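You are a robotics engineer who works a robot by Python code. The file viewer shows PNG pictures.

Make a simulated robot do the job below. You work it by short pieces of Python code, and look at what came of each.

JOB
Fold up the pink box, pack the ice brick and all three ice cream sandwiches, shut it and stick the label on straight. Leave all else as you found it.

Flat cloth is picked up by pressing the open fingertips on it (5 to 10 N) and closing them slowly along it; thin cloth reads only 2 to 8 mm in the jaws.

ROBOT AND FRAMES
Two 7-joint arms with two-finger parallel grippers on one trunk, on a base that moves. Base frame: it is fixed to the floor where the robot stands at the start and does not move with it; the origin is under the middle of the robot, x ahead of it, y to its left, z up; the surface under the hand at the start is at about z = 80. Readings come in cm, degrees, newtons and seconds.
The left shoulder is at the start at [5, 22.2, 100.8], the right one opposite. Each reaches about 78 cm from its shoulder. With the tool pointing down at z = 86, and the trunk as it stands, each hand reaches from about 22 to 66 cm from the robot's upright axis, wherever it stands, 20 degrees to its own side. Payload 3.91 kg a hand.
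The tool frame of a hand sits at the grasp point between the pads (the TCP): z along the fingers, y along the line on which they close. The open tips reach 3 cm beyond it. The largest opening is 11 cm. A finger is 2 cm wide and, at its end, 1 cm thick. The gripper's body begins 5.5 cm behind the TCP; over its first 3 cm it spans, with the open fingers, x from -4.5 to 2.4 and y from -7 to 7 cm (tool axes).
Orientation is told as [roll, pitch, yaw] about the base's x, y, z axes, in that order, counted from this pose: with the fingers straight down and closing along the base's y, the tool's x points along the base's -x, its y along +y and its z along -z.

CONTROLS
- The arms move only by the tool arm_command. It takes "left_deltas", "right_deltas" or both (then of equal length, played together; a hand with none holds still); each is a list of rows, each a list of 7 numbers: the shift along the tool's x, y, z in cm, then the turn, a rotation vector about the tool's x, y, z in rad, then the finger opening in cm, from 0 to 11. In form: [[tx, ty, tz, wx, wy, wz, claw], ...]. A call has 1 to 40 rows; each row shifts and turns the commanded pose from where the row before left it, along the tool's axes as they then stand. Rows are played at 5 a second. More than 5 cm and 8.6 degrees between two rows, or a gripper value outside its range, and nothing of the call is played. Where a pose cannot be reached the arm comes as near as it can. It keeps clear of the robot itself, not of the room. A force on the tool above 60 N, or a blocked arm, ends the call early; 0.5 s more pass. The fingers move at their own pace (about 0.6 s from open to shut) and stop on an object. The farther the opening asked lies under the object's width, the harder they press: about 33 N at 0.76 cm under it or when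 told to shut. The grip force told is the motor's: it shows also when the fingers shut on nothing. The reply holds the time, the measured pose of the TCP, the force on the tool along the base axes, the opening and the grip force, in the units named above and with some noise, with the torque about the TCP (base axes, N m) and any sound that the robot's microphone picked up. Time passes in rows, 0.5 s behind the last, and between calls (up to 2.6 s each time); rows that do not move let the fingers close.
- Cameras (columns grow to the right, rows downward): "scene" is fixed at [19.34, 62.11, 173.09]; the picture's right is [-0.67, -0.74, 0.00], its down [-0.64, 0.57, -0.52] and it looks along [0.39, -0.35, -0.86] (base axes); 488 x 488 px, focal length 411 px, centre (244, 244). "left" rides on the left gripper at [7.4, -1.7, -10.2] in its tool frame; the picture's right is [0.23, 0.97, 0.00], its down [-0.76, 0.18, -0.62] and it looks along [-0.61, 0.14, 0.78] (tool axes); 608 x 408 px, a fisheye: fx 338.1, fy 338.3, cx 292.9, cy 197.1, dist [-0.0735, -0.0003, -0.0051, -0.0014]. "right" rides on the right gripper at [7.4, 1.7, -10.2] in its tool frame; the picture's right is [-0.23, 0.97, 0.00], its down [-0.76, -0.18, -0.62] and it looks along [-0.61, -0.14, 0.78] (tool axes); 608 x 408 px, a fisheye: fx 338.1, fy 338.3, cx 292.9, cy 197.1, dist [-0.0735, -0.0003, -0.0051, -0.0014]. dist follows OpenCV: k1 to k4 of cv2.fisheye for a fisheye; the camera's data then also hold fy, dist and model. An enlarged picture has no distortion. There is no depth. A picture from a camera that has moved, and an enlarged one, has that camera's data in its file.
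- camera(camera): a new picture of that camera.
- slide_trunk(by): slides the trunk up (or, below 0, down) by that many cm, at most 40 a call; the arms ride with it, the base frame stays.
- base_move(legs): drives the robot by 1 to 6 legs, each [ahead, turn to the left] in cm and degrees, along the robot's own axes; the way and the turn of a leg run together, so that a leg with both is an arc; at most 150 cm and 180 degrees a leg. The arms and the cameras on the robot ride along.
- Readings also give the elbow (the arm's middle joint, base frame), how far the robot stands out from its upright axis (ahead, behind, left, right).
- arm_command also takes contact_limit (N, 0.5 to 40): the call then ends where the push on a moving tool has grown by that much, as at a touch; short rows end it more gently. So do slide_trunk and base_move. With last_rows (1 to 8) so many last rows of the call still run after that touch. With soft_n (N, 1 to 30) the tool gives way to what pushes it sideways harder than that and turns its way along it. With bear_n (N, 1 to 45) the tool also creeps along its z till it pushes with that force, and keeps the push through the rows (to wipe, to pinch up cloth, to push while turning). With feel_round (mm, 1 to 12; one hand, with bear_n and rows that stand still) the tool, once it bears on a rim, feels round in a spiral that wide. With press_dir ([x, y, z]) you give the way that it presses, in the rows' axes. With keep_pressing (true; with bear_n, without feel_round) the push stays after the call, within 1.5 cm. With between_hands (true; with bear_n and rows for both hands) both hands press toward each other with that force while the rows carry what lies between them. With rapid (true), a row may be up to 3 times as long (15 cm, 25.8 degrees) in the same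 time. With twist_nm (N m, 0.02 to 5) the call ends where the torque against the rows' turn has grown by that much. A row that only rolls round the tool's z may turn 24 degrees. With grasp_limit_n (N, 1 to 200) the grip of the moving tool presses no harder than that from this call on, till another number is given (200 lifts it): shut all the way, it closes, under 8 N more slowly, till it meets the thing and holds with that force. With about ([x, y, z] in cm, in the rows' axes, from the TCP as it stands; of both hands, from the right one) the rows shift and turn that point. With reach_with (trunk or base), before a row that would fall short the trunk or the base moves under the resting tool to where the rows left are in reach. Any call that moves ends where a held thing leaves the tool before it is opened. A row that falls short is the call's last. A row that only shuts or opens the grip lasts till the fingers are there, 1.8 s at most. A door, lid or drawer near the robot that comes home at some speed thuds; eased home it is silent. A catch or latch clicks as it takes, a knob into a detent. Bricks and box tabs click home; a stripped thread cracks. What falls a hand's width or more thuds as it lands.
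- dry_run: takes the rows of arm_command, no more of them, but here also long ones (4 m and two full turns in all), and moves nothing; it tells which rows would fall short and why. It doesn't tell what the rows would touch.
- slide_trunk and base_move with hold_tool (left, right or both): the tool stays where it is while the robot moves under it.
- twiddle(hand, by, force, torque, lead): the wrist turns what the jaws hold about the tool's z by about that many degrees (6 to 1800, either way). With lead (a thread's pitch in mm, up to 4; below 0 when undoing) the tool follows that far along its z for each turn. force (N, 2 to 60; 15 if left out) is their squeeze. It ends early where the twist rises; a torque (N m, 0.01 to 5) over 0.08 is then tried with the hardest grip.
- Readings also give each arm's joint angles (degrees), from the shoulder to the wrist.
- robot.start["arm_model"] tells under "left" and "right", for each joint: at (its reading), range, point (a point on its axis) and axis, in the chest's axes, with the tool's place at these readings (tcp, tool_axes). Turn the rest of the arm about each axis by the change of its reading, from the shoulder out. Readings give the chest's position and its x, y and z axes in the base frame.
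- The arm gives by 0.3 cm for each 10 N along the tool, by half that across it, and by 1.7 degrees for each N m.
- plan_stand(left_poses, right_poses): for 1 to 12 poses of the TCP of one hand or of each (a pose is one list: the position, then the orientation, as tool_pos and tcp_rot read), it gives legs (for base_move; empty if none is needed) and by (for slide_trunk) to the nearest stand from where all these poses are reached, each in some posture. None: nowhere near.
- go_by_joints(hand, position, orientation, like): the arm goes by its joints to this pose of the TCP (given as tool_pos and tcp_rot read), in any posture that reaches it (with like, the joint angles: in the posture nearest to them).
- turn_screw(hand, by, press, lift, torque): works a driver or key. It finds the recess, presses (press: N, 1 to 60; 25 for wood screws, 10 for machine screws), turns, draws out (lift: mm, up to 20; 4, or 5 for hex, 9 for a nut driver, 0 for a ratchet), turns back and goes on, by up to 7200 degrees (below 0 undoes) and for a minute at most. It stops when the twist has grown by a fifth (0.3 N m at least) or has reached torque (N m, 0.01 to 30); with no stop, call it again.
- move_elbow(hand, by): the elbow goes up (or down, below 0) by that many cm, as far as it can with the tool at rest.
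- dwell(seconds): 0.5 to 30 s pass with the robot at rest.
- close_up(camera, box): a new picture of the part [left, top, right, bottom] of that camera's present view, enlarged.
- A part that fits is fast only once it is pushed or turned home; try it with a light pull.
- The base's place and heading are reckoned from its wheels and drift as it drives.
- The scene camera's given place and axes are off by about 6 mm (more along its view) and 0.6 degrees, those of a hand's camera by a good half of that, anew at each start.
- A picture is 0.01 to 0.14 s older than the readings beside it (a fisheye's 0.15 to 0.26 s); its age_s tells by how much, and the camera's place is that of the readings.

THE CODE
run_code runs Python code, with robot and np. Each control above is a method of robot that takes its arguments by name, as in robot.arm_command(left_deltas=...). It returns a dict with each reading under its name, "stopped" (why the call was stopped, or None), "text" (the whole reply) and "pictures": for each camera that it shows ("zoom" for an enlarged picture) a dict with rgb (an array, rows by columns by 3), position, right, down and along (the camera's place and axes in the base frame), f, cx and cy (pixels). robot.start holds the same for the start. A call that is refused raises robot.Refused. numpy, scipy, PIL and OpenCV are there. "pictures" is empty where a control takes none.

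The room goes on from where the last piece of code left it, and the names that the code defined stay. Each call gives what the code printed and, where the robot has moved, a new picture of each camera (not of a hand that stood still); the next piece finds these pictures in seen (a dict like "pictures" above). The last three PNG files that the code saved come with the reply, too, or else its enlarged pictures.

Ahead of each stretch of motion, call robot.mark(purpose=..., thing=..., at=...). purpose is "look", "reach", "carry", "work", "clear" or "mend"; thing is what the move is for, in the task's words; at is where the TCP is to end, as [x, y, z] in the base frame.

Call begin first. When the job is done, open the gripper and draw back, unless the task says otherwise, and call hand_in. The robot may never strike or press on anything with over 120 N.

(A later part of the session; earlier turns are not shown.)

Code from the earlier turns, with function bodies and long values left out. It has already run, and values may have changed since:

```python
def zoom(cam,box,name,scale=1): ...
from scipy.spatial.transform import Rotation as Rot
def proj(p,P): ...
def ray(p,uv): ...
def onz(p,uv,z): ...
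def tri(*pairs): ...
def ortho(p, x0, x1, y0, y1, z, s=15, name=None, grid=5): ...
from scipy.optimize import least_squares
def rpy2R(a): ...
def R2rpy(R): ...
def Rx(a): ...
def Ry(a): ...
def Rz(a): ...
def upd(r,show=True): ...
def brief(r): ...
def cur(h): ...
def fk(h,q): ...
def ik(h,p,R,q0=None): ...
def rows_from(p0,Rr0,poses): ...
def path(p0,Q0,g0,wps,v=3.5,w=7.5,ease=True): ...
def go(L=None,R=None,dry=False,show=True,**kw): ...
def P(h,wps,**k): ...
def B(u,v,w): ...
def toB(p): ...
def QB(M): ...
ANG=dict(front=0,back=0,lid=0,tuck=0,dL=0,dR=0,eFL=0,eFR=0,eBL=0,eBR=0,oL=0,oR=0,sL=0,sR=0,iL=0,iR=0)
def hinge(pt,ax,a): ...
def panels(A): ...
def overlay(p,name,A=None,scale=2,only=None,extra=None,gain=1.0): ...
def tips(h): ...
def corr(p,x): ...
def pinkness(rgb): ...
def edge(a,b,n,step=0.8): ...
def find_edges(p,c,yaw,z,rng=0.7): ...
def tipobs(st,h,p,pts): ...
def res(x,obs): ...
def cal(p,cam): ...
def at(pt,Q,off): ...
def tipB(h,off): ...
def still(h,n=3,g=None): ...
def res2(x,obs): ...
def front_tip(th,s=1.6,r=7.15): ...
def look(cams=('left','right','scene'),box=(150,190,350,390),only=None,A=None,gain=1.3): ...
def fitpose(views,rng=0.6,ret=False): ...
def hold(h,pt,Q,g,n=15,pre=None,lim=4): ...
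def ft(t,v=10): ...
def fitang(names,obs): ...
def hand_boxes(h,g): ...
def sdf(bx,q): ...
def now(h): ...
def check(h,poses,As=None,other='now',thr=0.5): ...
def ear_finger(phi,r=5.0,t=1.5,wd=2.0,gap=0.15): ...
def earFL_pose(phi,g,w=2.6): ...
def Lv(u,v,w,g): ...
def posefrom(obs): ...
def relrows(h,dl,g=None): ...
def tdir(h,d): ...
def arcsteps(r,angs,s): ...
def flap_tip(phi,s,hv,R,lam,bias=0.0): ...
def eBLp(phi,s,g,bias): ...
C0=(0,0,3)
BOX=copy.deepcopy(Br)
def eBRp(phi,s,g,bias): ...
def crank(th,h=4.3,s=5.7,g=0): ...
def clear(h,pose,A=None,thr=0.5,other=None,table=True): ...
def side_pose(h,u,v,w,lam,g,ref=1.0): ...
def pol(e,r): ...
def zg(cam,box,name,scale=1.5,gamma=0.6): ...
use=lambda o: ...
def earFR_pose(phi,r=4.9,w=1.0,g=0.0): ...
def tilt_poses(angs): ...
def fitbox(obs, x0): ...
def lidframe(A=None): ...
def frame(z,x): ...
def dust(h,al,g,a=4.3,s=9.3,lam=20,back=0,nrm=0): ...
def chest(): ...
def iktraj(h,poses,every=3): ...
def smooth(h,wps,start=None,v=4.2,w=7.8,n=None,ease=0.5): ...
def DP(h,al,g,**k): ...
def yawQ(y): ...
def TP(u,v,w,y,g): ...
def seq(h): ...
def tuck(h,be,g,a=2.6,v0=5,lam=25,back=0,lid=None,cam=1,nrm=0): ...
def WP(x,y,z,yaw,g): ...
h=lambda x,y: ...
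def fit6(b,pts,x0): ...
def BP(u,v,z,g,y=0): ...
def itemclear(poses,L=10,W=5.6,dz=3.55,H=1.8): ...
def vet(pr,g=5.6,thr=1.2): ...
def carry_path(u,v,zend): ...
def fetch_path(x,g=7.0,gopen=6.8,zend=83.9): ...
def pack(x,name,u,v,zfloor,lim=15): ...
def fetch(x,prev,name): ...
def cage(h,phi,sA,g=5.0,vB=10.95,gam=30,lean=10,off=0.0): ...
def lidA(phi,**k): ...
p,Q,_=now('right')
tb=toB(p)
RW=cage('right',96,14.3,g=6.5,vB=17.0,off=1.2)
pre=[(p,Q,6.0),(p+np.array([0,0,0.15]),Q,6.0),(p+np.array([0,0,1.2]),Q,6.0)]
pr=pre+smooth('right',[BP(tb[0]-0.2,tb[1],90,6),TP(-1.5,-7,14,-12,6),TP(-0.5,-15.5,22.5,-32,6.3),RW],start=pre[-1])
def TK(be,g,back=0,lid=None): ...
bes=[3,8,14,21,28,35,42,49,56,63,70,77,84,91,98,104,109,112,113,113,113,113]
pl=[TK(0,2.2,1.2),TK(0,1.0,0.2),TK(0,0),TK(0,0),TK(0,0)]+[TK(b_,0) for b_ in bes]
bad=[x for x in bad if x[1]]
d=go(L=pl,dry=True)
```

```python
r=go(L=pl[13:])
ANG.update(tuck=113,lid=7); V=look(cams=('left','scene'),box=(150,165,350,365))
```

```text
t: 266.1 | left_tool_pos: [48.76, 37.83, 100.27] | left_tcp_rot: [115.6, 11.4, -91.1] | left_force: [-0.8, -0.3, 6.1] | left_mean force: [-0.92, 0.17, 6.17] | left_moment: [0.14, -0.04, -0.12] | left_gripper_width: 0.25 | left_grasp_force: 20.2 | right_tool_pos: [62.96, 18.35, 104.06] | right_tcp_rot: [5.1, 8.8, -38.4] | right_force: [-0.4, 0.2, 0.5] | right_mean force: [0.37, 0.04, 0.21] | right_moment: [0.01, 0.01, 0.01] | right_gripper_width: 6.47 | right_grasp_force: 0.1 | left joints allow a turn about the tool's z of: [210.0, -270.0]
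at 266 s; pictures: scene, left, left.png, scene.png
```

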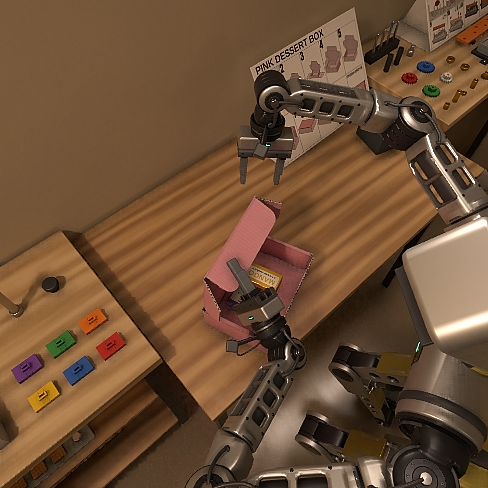

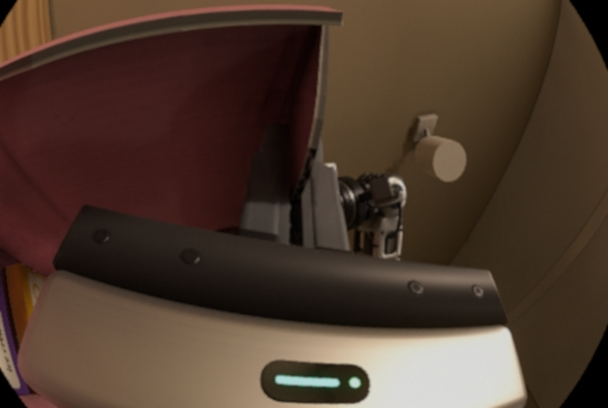

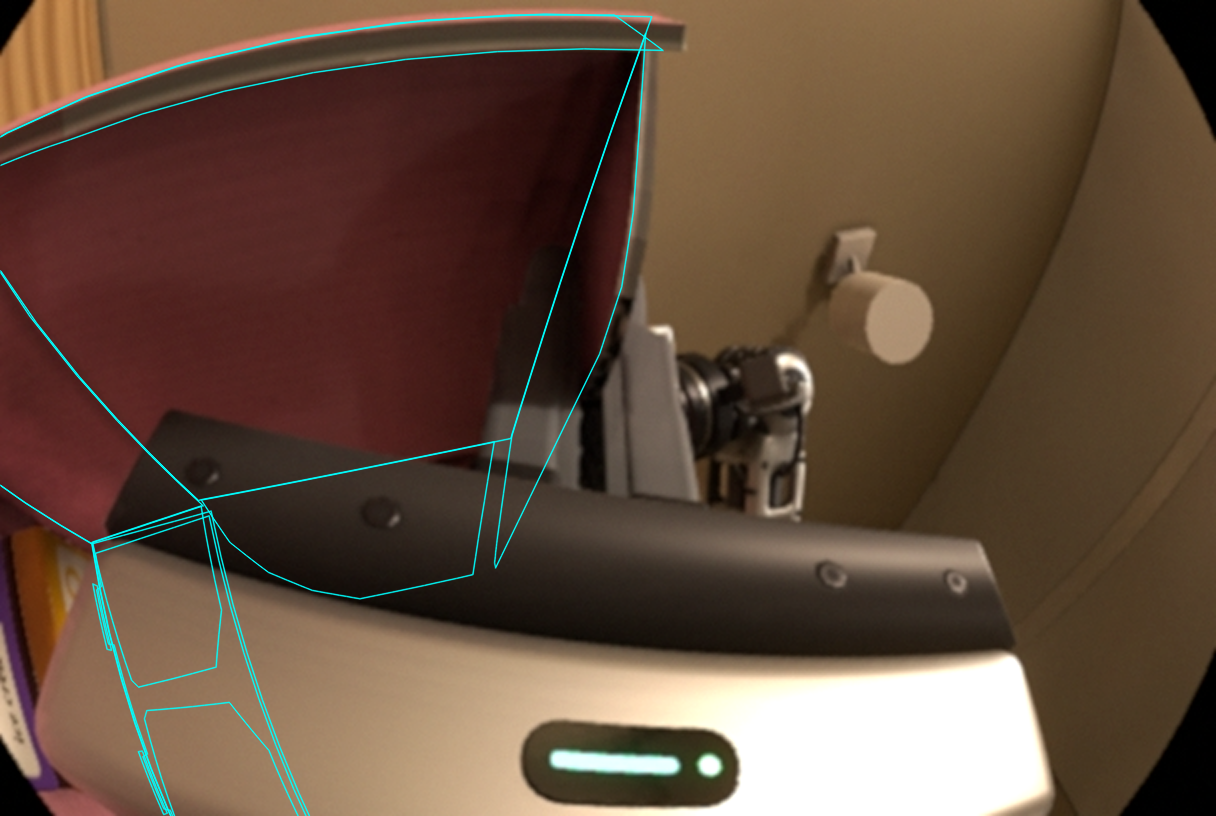

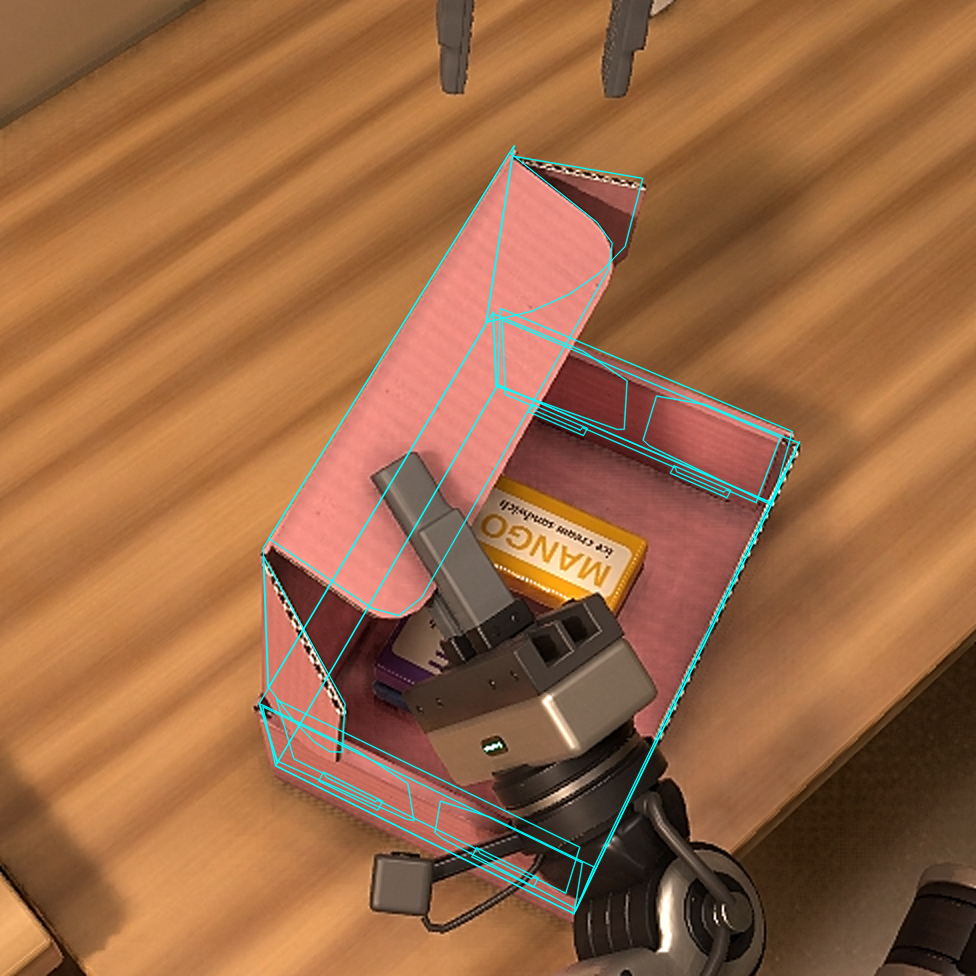

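```python
rel=[TK(be,g,bk,lid) for be,g,bk,lid in((108,0.6,0,7),(101,1.0,0,6.5),(94,1.5,0,6),(87,2.1,0.1,5),(80,2.8,0.3,4),(73,3.5,0.7,3),(66,4.2,1.5,2),(60,4.6,3,1))]
ANG.update(tuck=56,lid=-2.5)
LW=cage('left',96,14.3,g=6.5,vB=17.0,off=1.2)
m1=tuck('left',52,5,lid=0,back=5.2,v0=8); 
Qm=m1[1]@Rot.from_rotvec(Rot.from_matrix(m1[1].T@LW[1]).as_rotvec()*0.45).as_matrix(); m2=(at((4.5,17.5,26),Qm,C0),Qm,6)
p2=smooth('left',[m1,m2,LW],start=rel[-1])
bad=[(i,clear('left',a_,None,0.8,now('right'))) for i,a_ in enumerate(p2)]; bad=[x for x in bad if x[1]]; print(len(p2),bad)
iktraj('left',rel+p2)
d=go(L=rel+p2,dry=True)
if not bad and 'every row' in d['text']:
    robot.mark(purpose='clear',thing='pink box tuck flap',at=[float(t) for t in rel[-1][0]])
    r=go(L=rel)
    if not r['stopped']:
        robot.mark(purpose='reach',thing='pink box lid',at=[float(t) for t in LW[0]])
        r=go(L=p2)
    V=look(box=(150,165,350,365))
```

```text
8 []
0 [  80.   38. -105.  128.  -44.  -76.    9.] 0.0 elbow [ 22.  66. 101.]
3 [ 90.  40. -96. 136.  -5. -74.   4.] 0.0 elbow [ 22.  67. 105.]
6 [101.  41. -84. 131.  40. -70.  -2.] 0.0 elbow [ 20.  67. 110.]
9 [107.  51. -74. 120.  82. -73. -27.] 0.0 elbow [ 15.  69. 112.]
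12 [107.  47. -75.  99. 102. -90. -54.] 0.0 elbow [ 17.  68. 112.]
15 [ 105.   30.  -80.   71.  104. -103.  -71.] 0.0 elbow [ 25.  63. 113.]
dry: every row is in reach
t: 268.8 | left_tool_pos: [48.1, 38.77, 106.7] | left_tcp_rot: [60.7, -12.5, -89.8] | left_force: [-0.6, 0.3, 0.8] | left_moment: [0.01, 0.04, -0.01] | left_gripper_width: 4.63 | left_grasp_force: 0.0 | right_tool_pos: [63.0, 18.37, 104.03] | right_tcp_rot: [5.1, 8.8, -38.4] | right_force: [0.0, 0.3, 0.1] | right_moment: [-0.02, 0.0, 0.01] | right_gripper_width: 6.47 | right_grasp_force: 0.2 | left joints allow a turn about the tool's z of: [220.0, -250.0]
t: 271.6 | left_tool_pos: [50.67, 49.8, 103.8] | left_tcp_rot: [4.9, -9.3, -99.1] | left_force: [1.0, -0.6, 0.6] | left_moment: [0.02, 0.0, 0.02] | left_gripper_width: 6.43 | left_grasp_force: 0.1 | right_tool_pos: [63.0, 18.37, 104.03] | right_tcp_rot: [5.1, 8.8, -38.4] | right_force: [-0.2, 0.0, 0.0] | right_moment: [0.02, 0.0, 0.0] | right_gripper_width: 6.47 | right_grasp_force: 0.1 | left joints allow a turn about the tool's z of: [100.0, -250.0]
at 272 s; pictures: scene, left, left.png, right.png, scene.png
```

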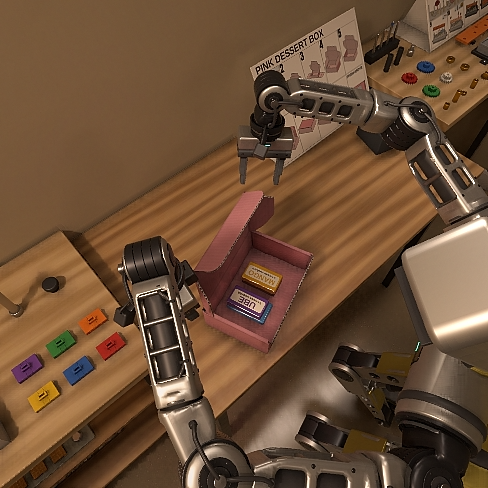

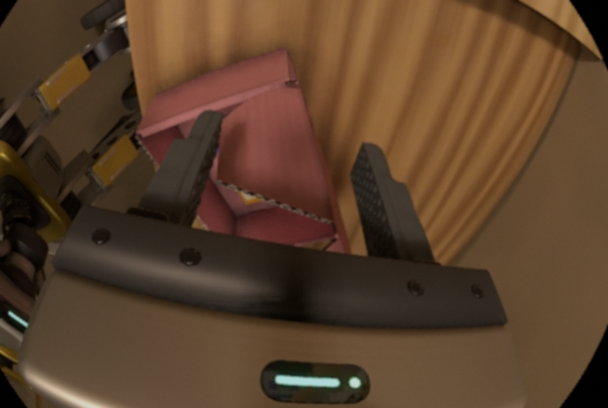

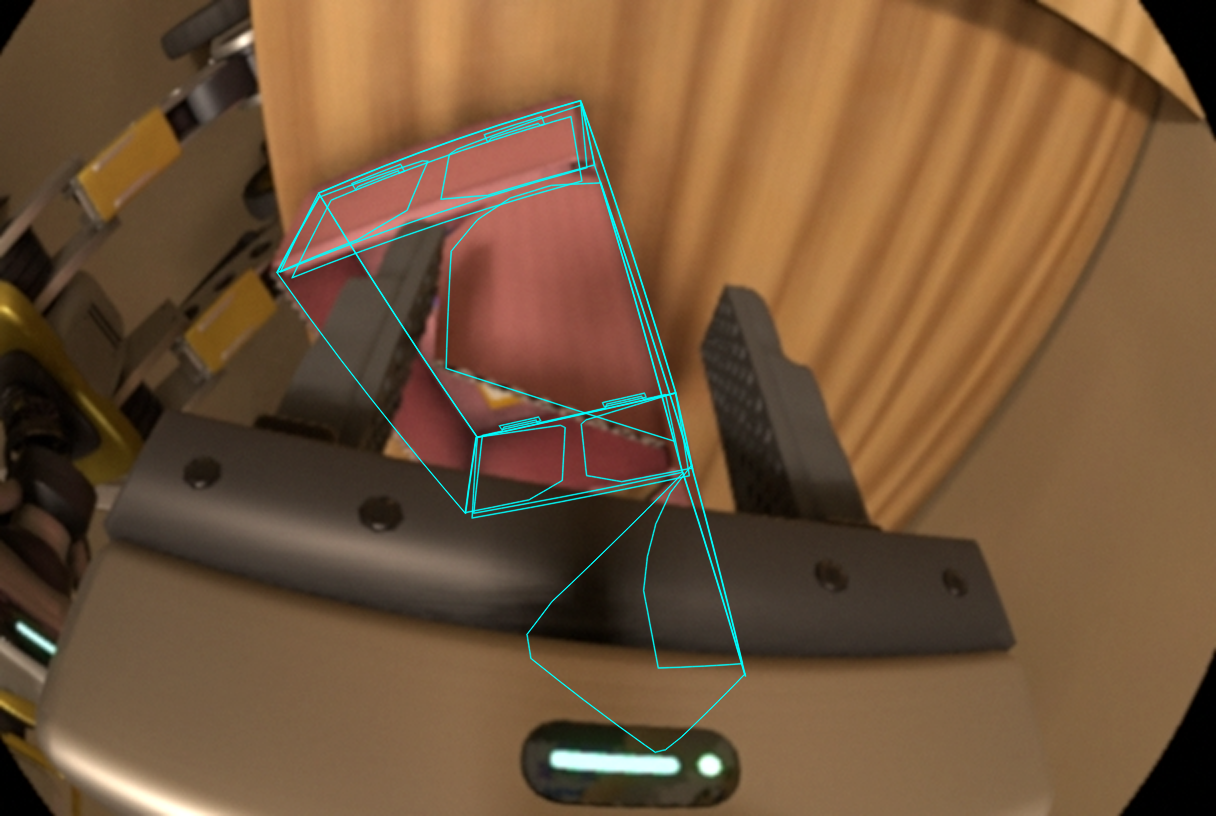

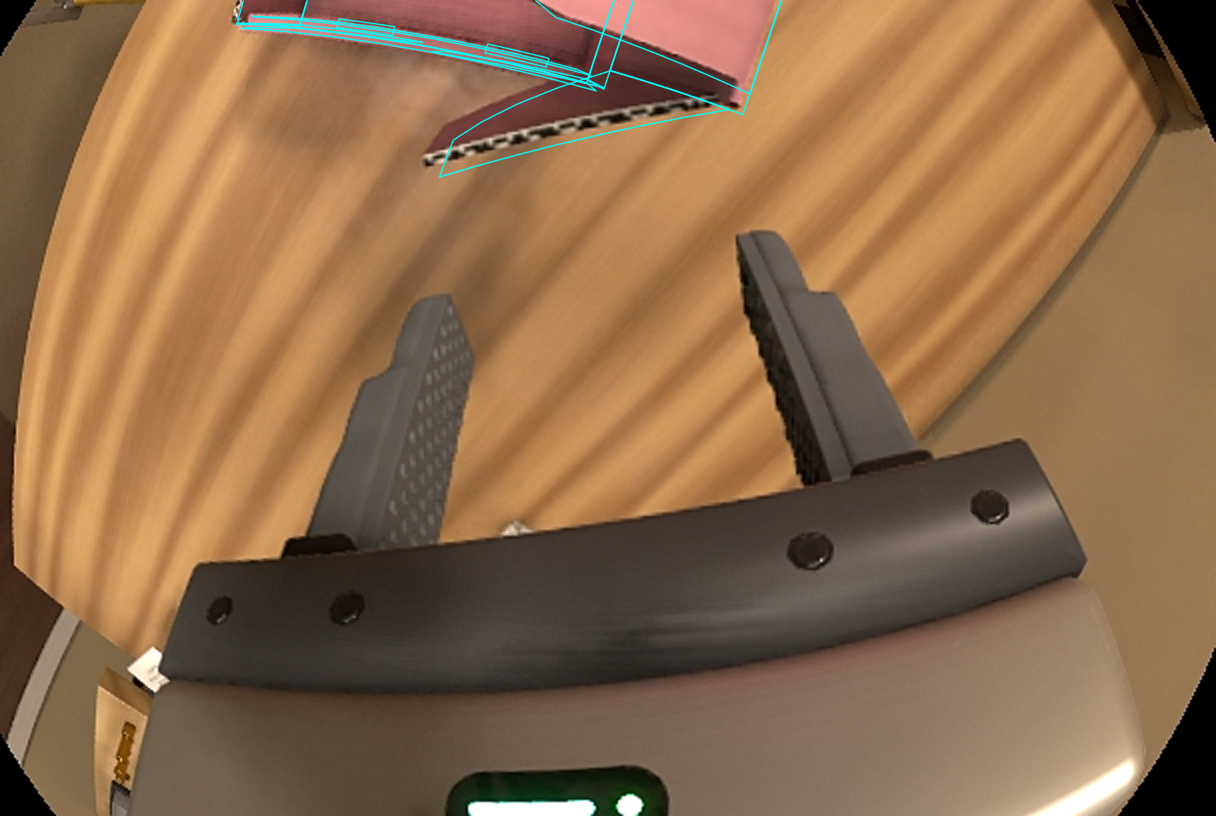

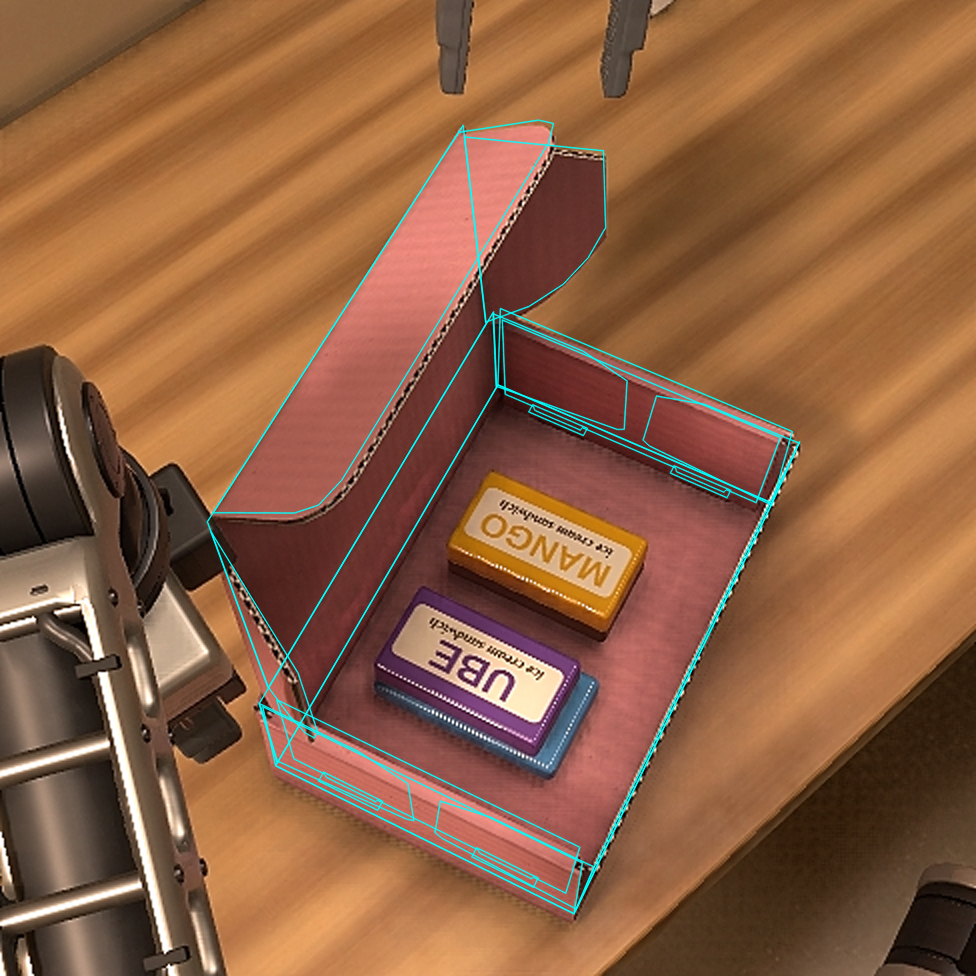

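```python
BOX['c']=BOX['c']+Rz(BOX['yaw'])@np.array([0,0.25,0]); BOX['yaw']-=0.1; ANG.update(lid=-2,dL=58,dR=58,tuck=56.5)
def seqc(h): return [cage(h,94.5,s_,g=g,vB=vB,off=o) for s_,g,vB,o in((13.2,6.3,16.5,1.1),(12,6.1,15.6,1.0),(11.4,5.9,14.3,0.95),(11.3,5.7,13,0.85),(11.2,5.5,11.9,0.7),(11.1,5.3,11.2,0.55),(11.0,5.2,10.9,0.4))]+[cage(h,ph,s_,g=5.0,vB=10.85,off=0) for ph,s_ in((91,10.7),(87,10.4),(83,10.1),(80,9.8))]
l,r_=seqc('left'),seqc('right')
for i in range(len(l)):
    al=[58,58,60,72,83,90,93,94,94,94,94][i]; A=lidA(([94.5]*7+[91,87,83,80])[i],dL=al,dR=al)
    print(i,[x for x in clear('left',l[i],A,0.5,r_[i])],[x for x in clear('right',r_[i],A,0.5)])
d=go(L=l,R=r_,dry=True)
```

```text
0 [] []
1 [] []
2 [] []
3 [] []
4 ['tip-/dL 0.32'] ['tip-/dR 0.38']
5 ['fing+/lid 0.37', 'fing+/tuck 0.39', 'bump/tuck 0.29', 'tip-/dL 0.17', 'fing-/dL 0.46'] ['fing+/lid 0.37', 'fing+/tuck 0.39', 'tip-/dR 0.16']
6 ['tip+/lid 0.42', 'fing+/lid 0.21', 'fing+/tuck 0.24', 'bump/tuck 0.15', 'tip-/dL 0.03', 'fing-/dL 0.40'] ['tip+/lid 0.39', 'fing+/lid 0.21', 'fing+/tuck 0.24', 'tip-/dR 0.11', 'fing-/dR 0.43']
7 ['tip+/lid 0.13', 'fing+/lid 0.11', 'fing+/tuck 0.07', 'bump/tuck 0.21', 'tip-/dL 0.15', 'fing-/dL 0.46'] ['tip+/lid 0.13', 'fing+/lid 0.08', 'fing+/tuck 0.07', 'tip-/dR 0.05', 'fing-/dR 0.42']
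8 ['tip+/lid 0.16', 'fing+/lid 0.29', 'fing+/tuck 0.41', 'bump/tuck 0.31', 'tip-/dL 0.16', 'fing-/dL 0.41'] ['tip+/lid 0.22', 'fing+/lid 0.34', 'fing+/tuck 0.41', 'tip-/dR 0.05', 'fing-/dR 0.46']
9 ['tip+/lid 0.18', 'fing+/lid 0.44', 'bump/tuck 0.44', 'tip-/dL 0.16', 'fing-/dL 0.42'] ['tip+/lid 0.27', 'fing+/lid 0.47', 'tip-/dR 0.05', 'fing-/dR 0.42']
10 ['tip+/lid 0.19', 'tip-/dL 0.13', 'fing-/dL 0.47'] ['tip+/lid 0.27', 'tip-/dR 0.03', 'fing-/dR 0.41']
dry: every row is in reach
at 272 s; pictures: scene
```

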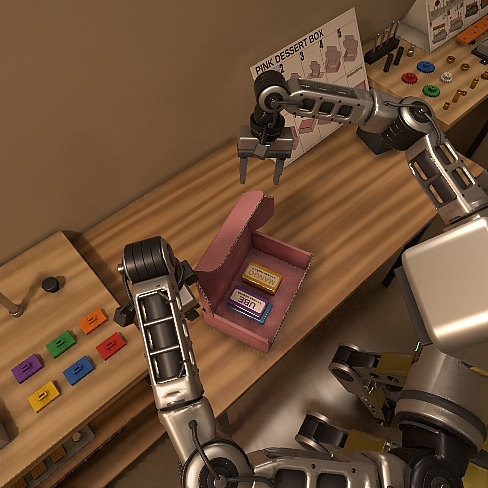

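```python
def seqc(h): return [cage(h,94.5,s_,g=g,vB=vB,off=o) for s_,g,vB,o in((13.2,6.3,16.5,1.1),(12,6.1,15.6,1.0),(11.5,5.9,14.3,0.95),(11.4,5.7,13,0.85),(11.4,5.5,11.9,0.7),(11.35,5.3,11.2,0.55),(11.3,5.2,10.9,0.4))]+[cage(h,ph,s_,g=4.85,vB=10.85,off=0) for ph,s_ in((91,11),(87,10.6),(83,10.2),(80,9.9))]
robot.mark(purpose='work',thing='pink box lid',at=[float(t) for t in seqc('right')[-1][0]])
r=go(L=seqc('left'),R=seqc('right'),grasp_limit_n=200)
ANG.update(lid=180-80-87.5,dL=95,dR=95); V=look(box=(150,165,350,365))
```

```text
t: 274.3 | left_tool_pos: [49.87, 43.22, 100.19] | left_tcp_rot: [5.4, -8.5, -98.6] | left_force: [0.5, 1.5, 3.3] | left_moment: [0.08, -0.01, -0.02] | left_gripper_width: 4.88 | left_grasp_force: 1.1 | right_tool_pos: [57.68, 22.81, 99.69] | right_tcp_rot: [5.0, 8.5, -38.3] | right_force: [-0.4, -2.0, 1.8] | right_moment: [-0.01, 0.02, 0.04] | right_gripper_width: 4.86 | right_grasp_force: 0.7 | left joints allow a turn about the tool's z of: [110.0, -260.0] | right joints allow a turn about the tool's z of: [260.0, -100.0]
at 274 s; pictures: scene, right, left, left.png, right.png, scene.png
```

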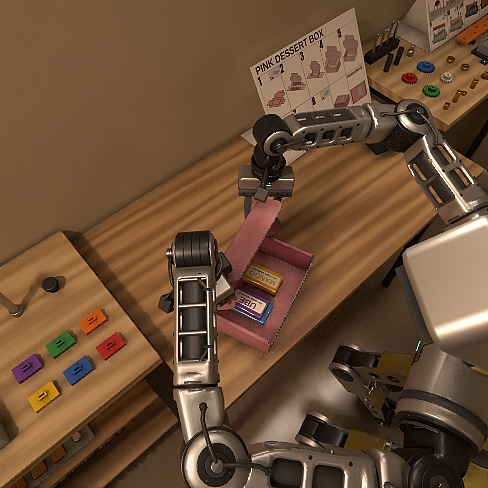

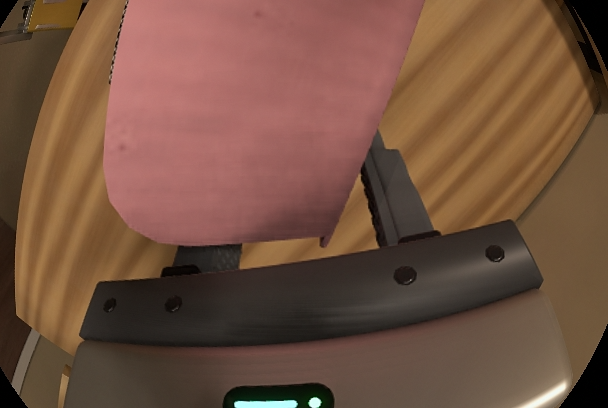

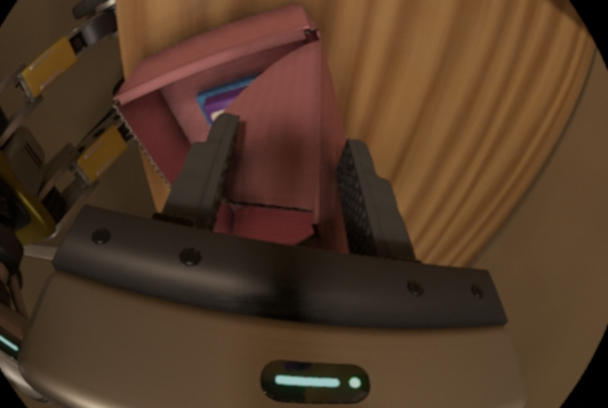

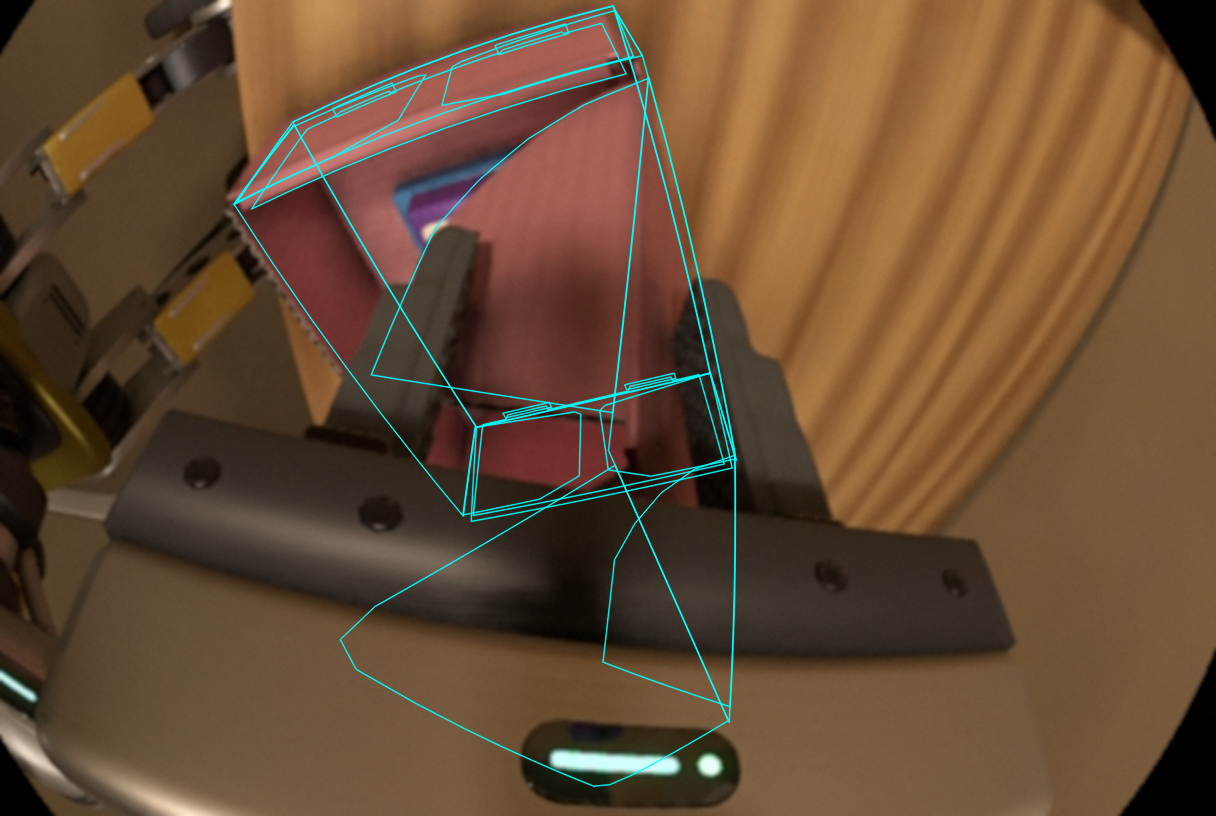

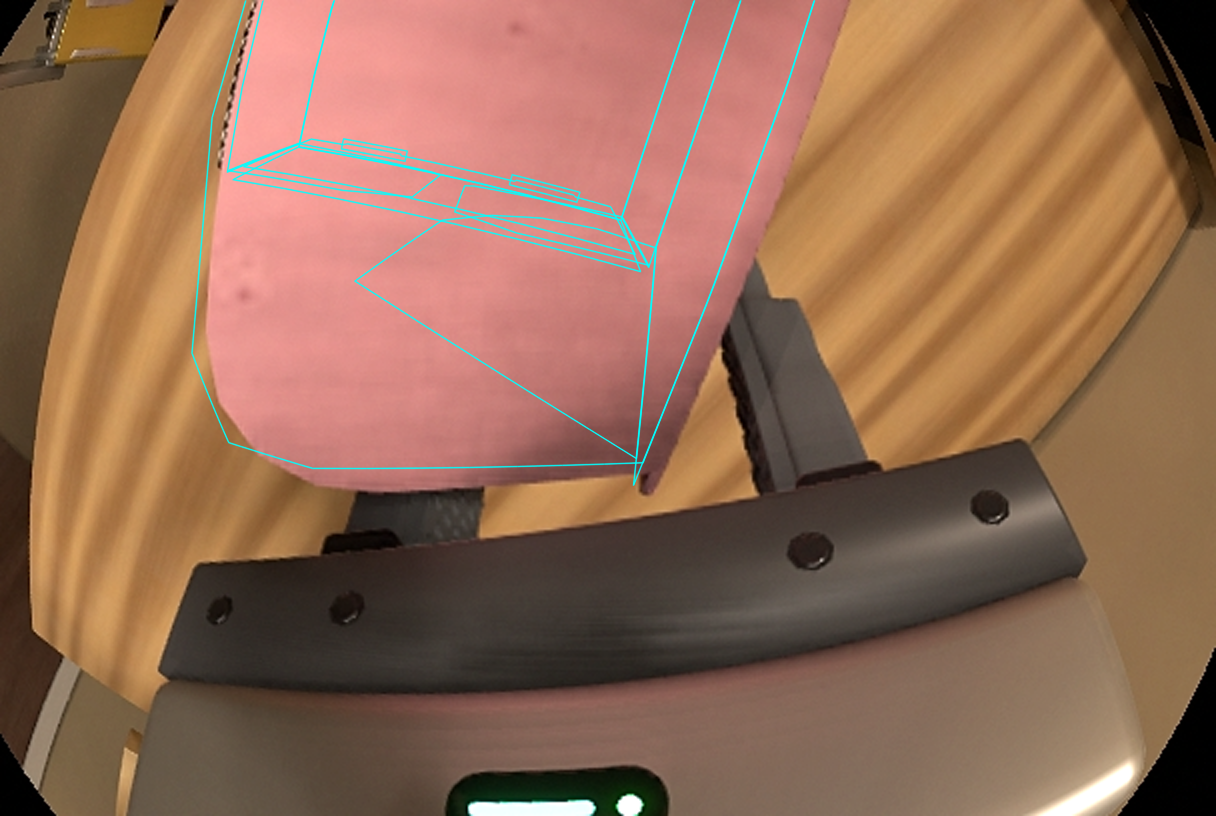

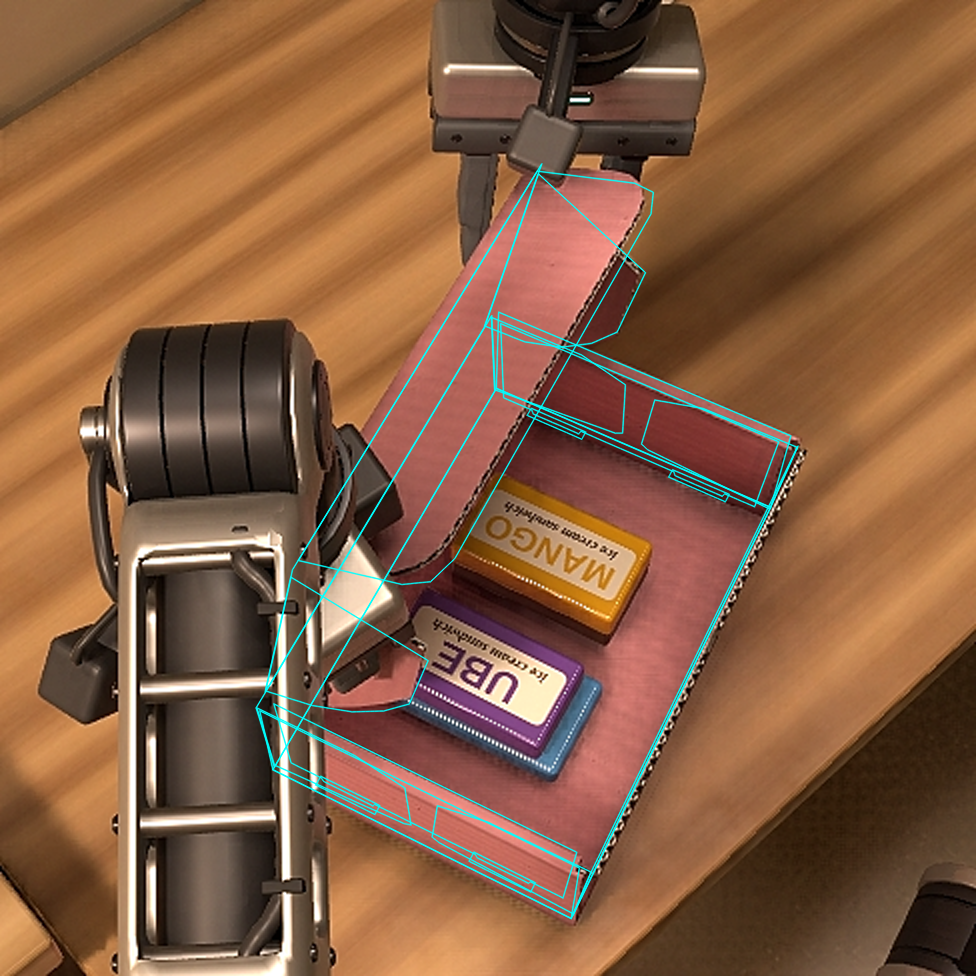

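```python
BOX['c']=BOX['c']+Rz(BOX['yaw'])@np.array([-0.3,0,0])
def seqc(h): return [cage(h,ph,s_,g=4.85,vB=vb,off=0) for ph,s_,vb in((79,9.6,10.85),(75,9.2,10.85),(70,8.8,10.85),(65,8.4,10.85),(60,8.0,10.9),(55,7.6,10.95),(50,7.3,11.0),(45,7.0,11.1))]
l,r_=seqc('left'),seqc('right')
for i,ph in enumerate((79,75,70,65,60,55,50,45)):
    A=lidA(ph,dL=94,dR=94,tuck=56); print(ph,[x for x in clear('left',l[i],A,0.8,r_[i])+clear('right',r_[i],A,0.8) if x[:3] not in('tip','fin') or x.split('/')[1][:2] not in('li','dL','dR')])
r=go(L=l,R=r_)
ANG.update(lid=180-45-87.5,dL=93,dR=93); V=look(box=(170,200,340,370))
```

```text
79 ['bump/tuck 0.62']
75 []
70 []
65 []
60 []
55 []
50 []
45 []
t: 276.2 | left_tool_pos: [46.15, 42.12, 94.87] | left_tcp_rot: [4.9, -8.4, -99.0] | left_force: [1.3, 2.0, 3.4] | left_moment: [0.0, -0.09, 0.04] | left_gripper_width: 4.88 | left_grasp_force: 1.6 | right_tool_pos: [54.42, 21.19, 95.02] | right_tcp_rot: [4.9, 8.6, -38.3] | right_force: [-0.1, -0.7, 0.0] | right_moment: [-0.02, -0.04, 0.04] | right_gripper_width: 4.86 | right_grasp_force: 0.9 | left joints allow a turn about the tool's z of: [120.0, -230.0] | right joints allow a turn about the tool's z of: [260.0, -100.0]
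at 276 s; pictures: scene, right, left, left.png, right.png, scene.png
```

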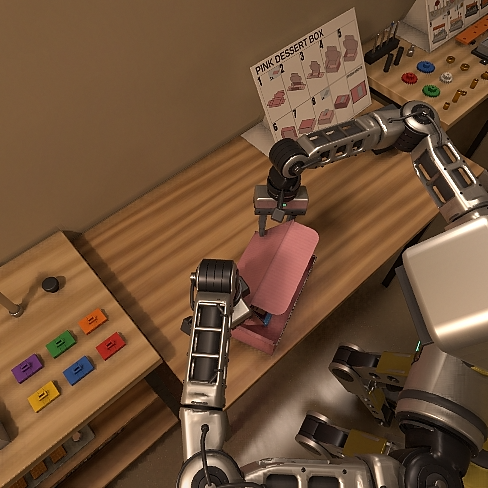

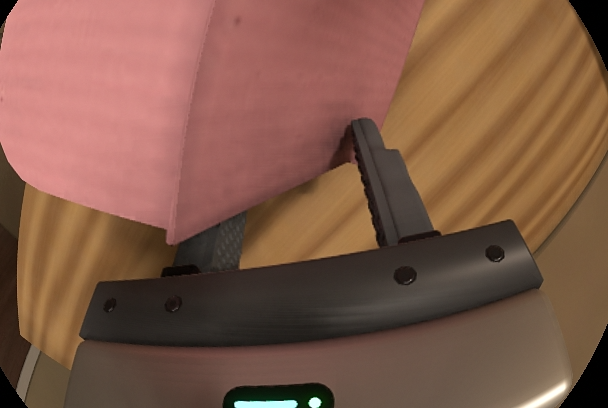

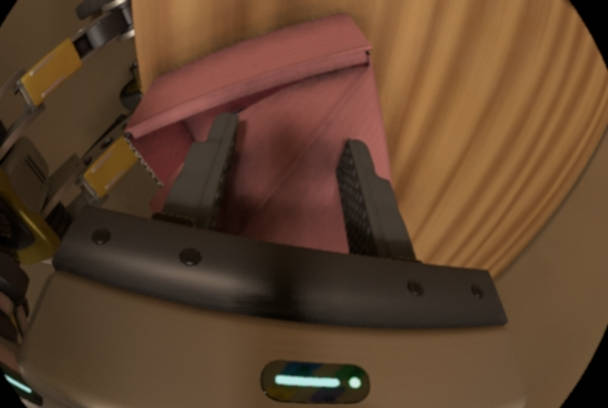

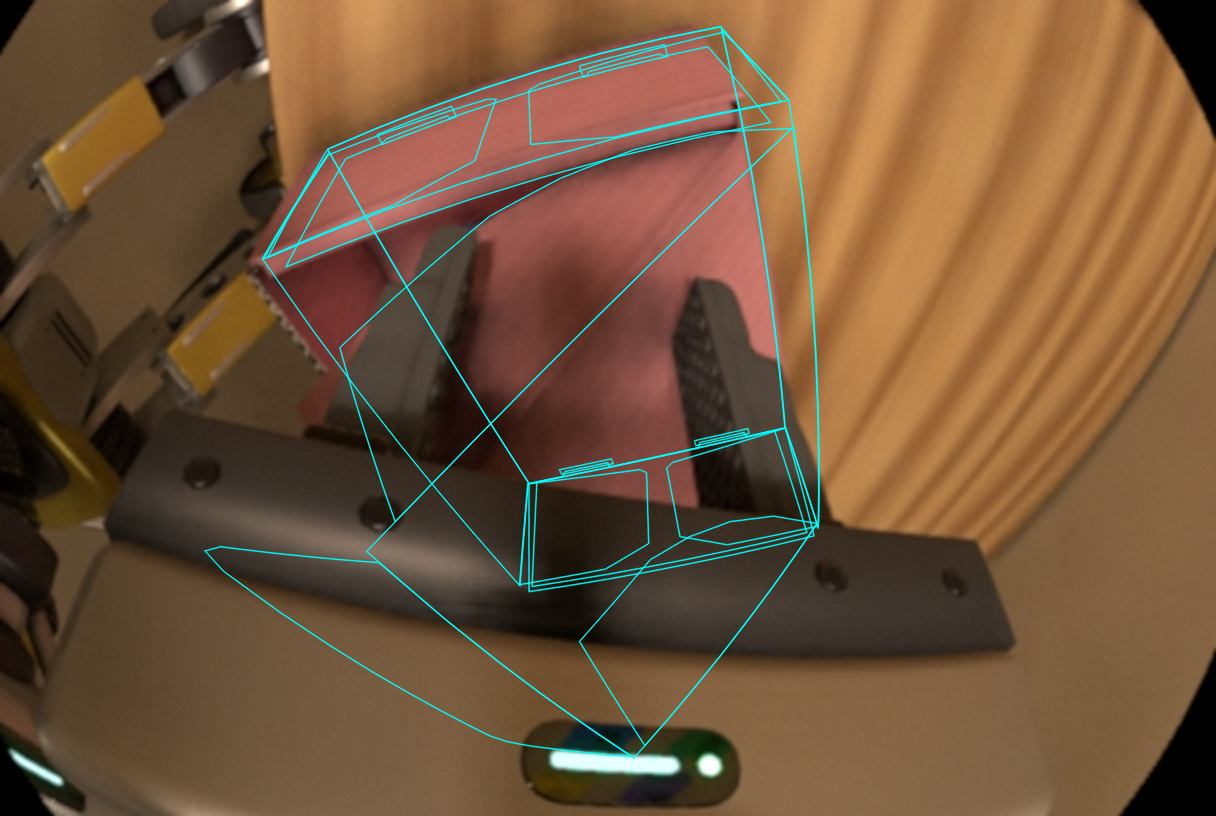

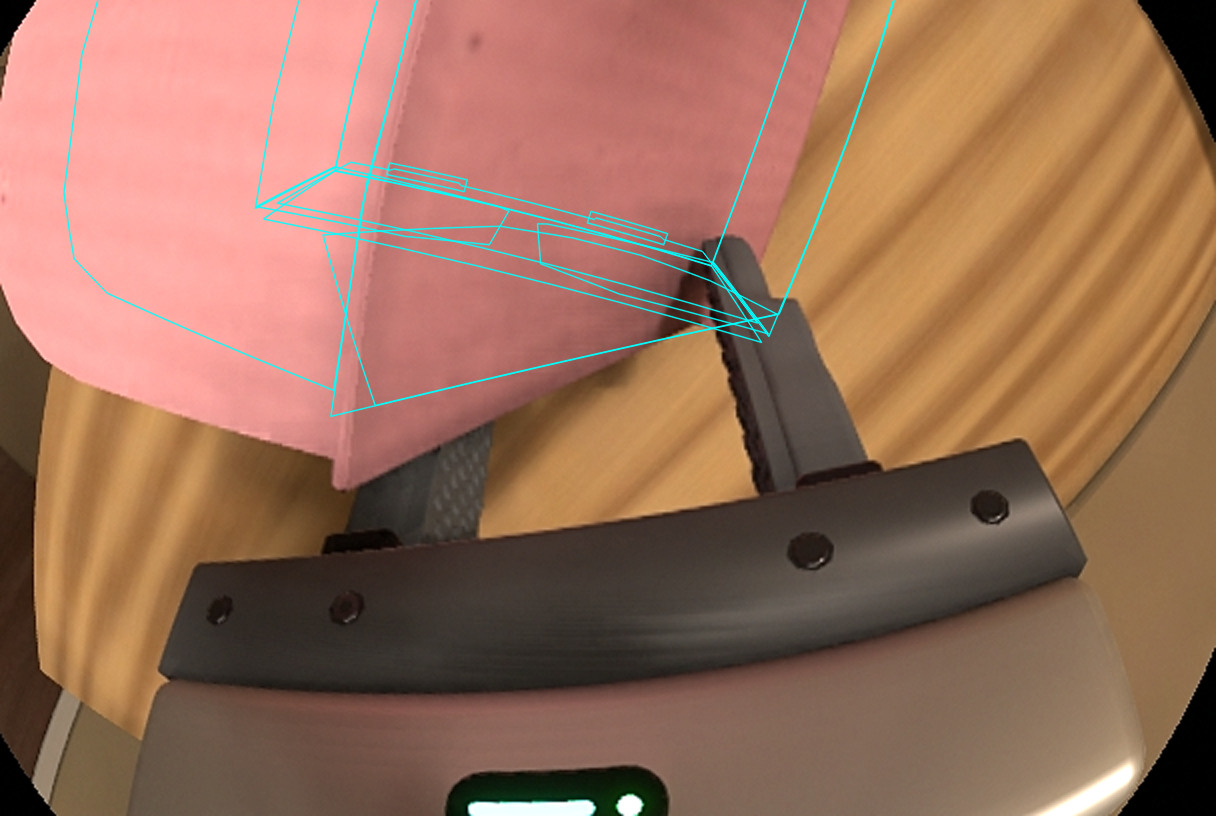

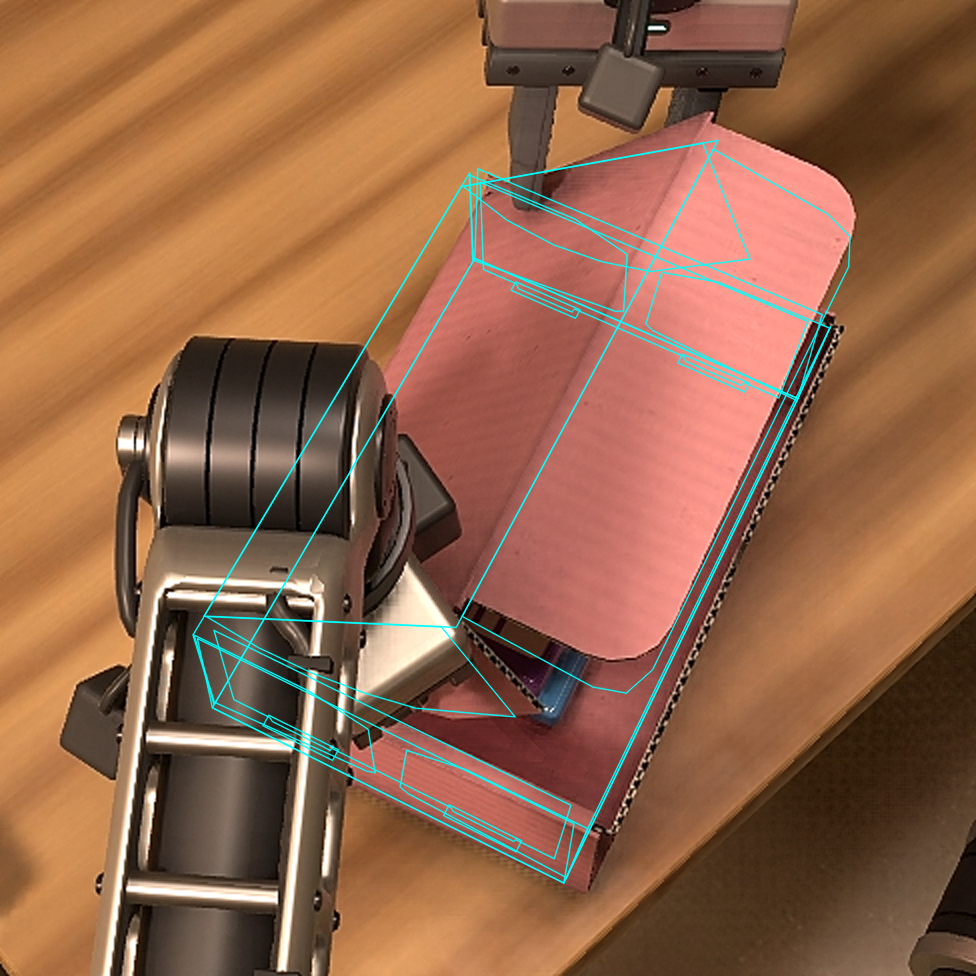

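```python
def fitall(names,obs,pose=True,prior=0.02):
    c0=BOX['c'].copy(); y0=BOX['yaw']; a0=np.array([ANG[n] for n in names],float)
    def f(x):
        A=dict(ANG); A.update(zip(names,x[3:])); pn=panels(A); r=[]
        Bf=lambda q:np.array([x[0],x[1],c0[2]])+Rz(x[2])@np.array(q,float)
        for ob in obs:
            p,uv=ob[:2]; o,d=ray(p,uv)
            if len(ob)==3: e=Bf(ob[2])-o; r+=list(e-d*(e@d)); continue
            n,i=ob[2:4]
            if isinstance(i,tuple):
                a,b=Bf(pn[n][i[0]]),Bf(pn[n][i[1]]); m=np.cross(d,b-a); r.append((a-o)@m/np.linalg.norm(m))
            else:
                e=Bf(pn[n][i])-o; r+=list(e-d*(e@d))
        r+=list(prior*(x[3:]-a0))
        if not pose: r+=list(10*(x[:3]-np.r_[c0[:2],y0]))
        return np.array(r)
    s=least_squares(f,[*c0[:2],y0,*a0]); BOX['c'][:2]=s.x[:2]; BOX['yaw']=s.x[2]; ANG.update(zip(names,s.x[3:]))
    print('moved',(Rz(-y0)@(BOX['c']-c0)).round(2),'yaw',round(s.x[2],2),dict(zip(names,s.x[3:].round(1))),'phi',round(180-ANG['back']-ANG['lid'],1),'res',abs(s.fun).max().round(2))
S_,L_,R_=V['scene'],V['left'],V['right']
fitall(['front','back','lid','dL','tuck'],[(S_,h(586,891),(-8.1,12.25,0)),(S_,h(840,328),'front',2),(S_,h(614,833),'front',1),(S_,h(711,115),'lid',2),(S_,h(458,609),'lid',1),(S_,h(543,712),'dL',5),
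 (L_,h(308,150),(-8.1,12.25,0)),(L_,h(700,28),(8.1,12.25,0)),(L_,h(742,112),'back',1),(L_,h(252,268),'front',1),(R_,h(343,487),'lid',2),(S_,h(770,440),'tuck',(3,4)),(S_,h(720,540),'tuck',(3,4)),(S_,h(420,310),'lid',(0,3)),(R_,h(810,100),'lid',(0,3))],prior=0.005)
for c in V: overlay(V[c],c+'.png',gain=1.3)
def KA(hh):
    p,Q,g=now(hh); s=1 if hh=='right' else -1
    c=[toB(p+Q@np.array([s*1.0,t*g/2,3])) for t in(1,-1)]; return sorted(c,key=lambda q:-q[0])
def lidco(q): H,sh,dh=lidframe(); return np.array([(q-H)@sh,q[1],(q-H)@dh])
for hh in('left','right'): print(hh,[lidco(q).round(2) for q in KA(hh)],[q.round(2) for q in KA(hh)])
```

```text
moved [-0.64 -0.07  0.  ] yaw 22.37 {'front': np.float64(86.3), 'back': np.float64(93.6), 'lid': np.float64(34.0), 'dL': np.float64(91.9), 'tuck': np.float64(56.8)} phi 52.4 res 0.32
left [array([ 5.86,  8.68, -0.34]), array([ 8.07, 11.15,  3.2 ])] [array([ 4.25,  8.68, 12.23]), array([ 0.09, 11.15, 11.82])]
right [array([ 6.12, -8.7 , -0.25]), array([  8.38, -11.01,   3.36])] [array([ 4.02, -8.7 , 12.39]), array([ -0.23, -11.01,  11.98])]
at 276 s; pictures: left.png, right.png, scene.png
```

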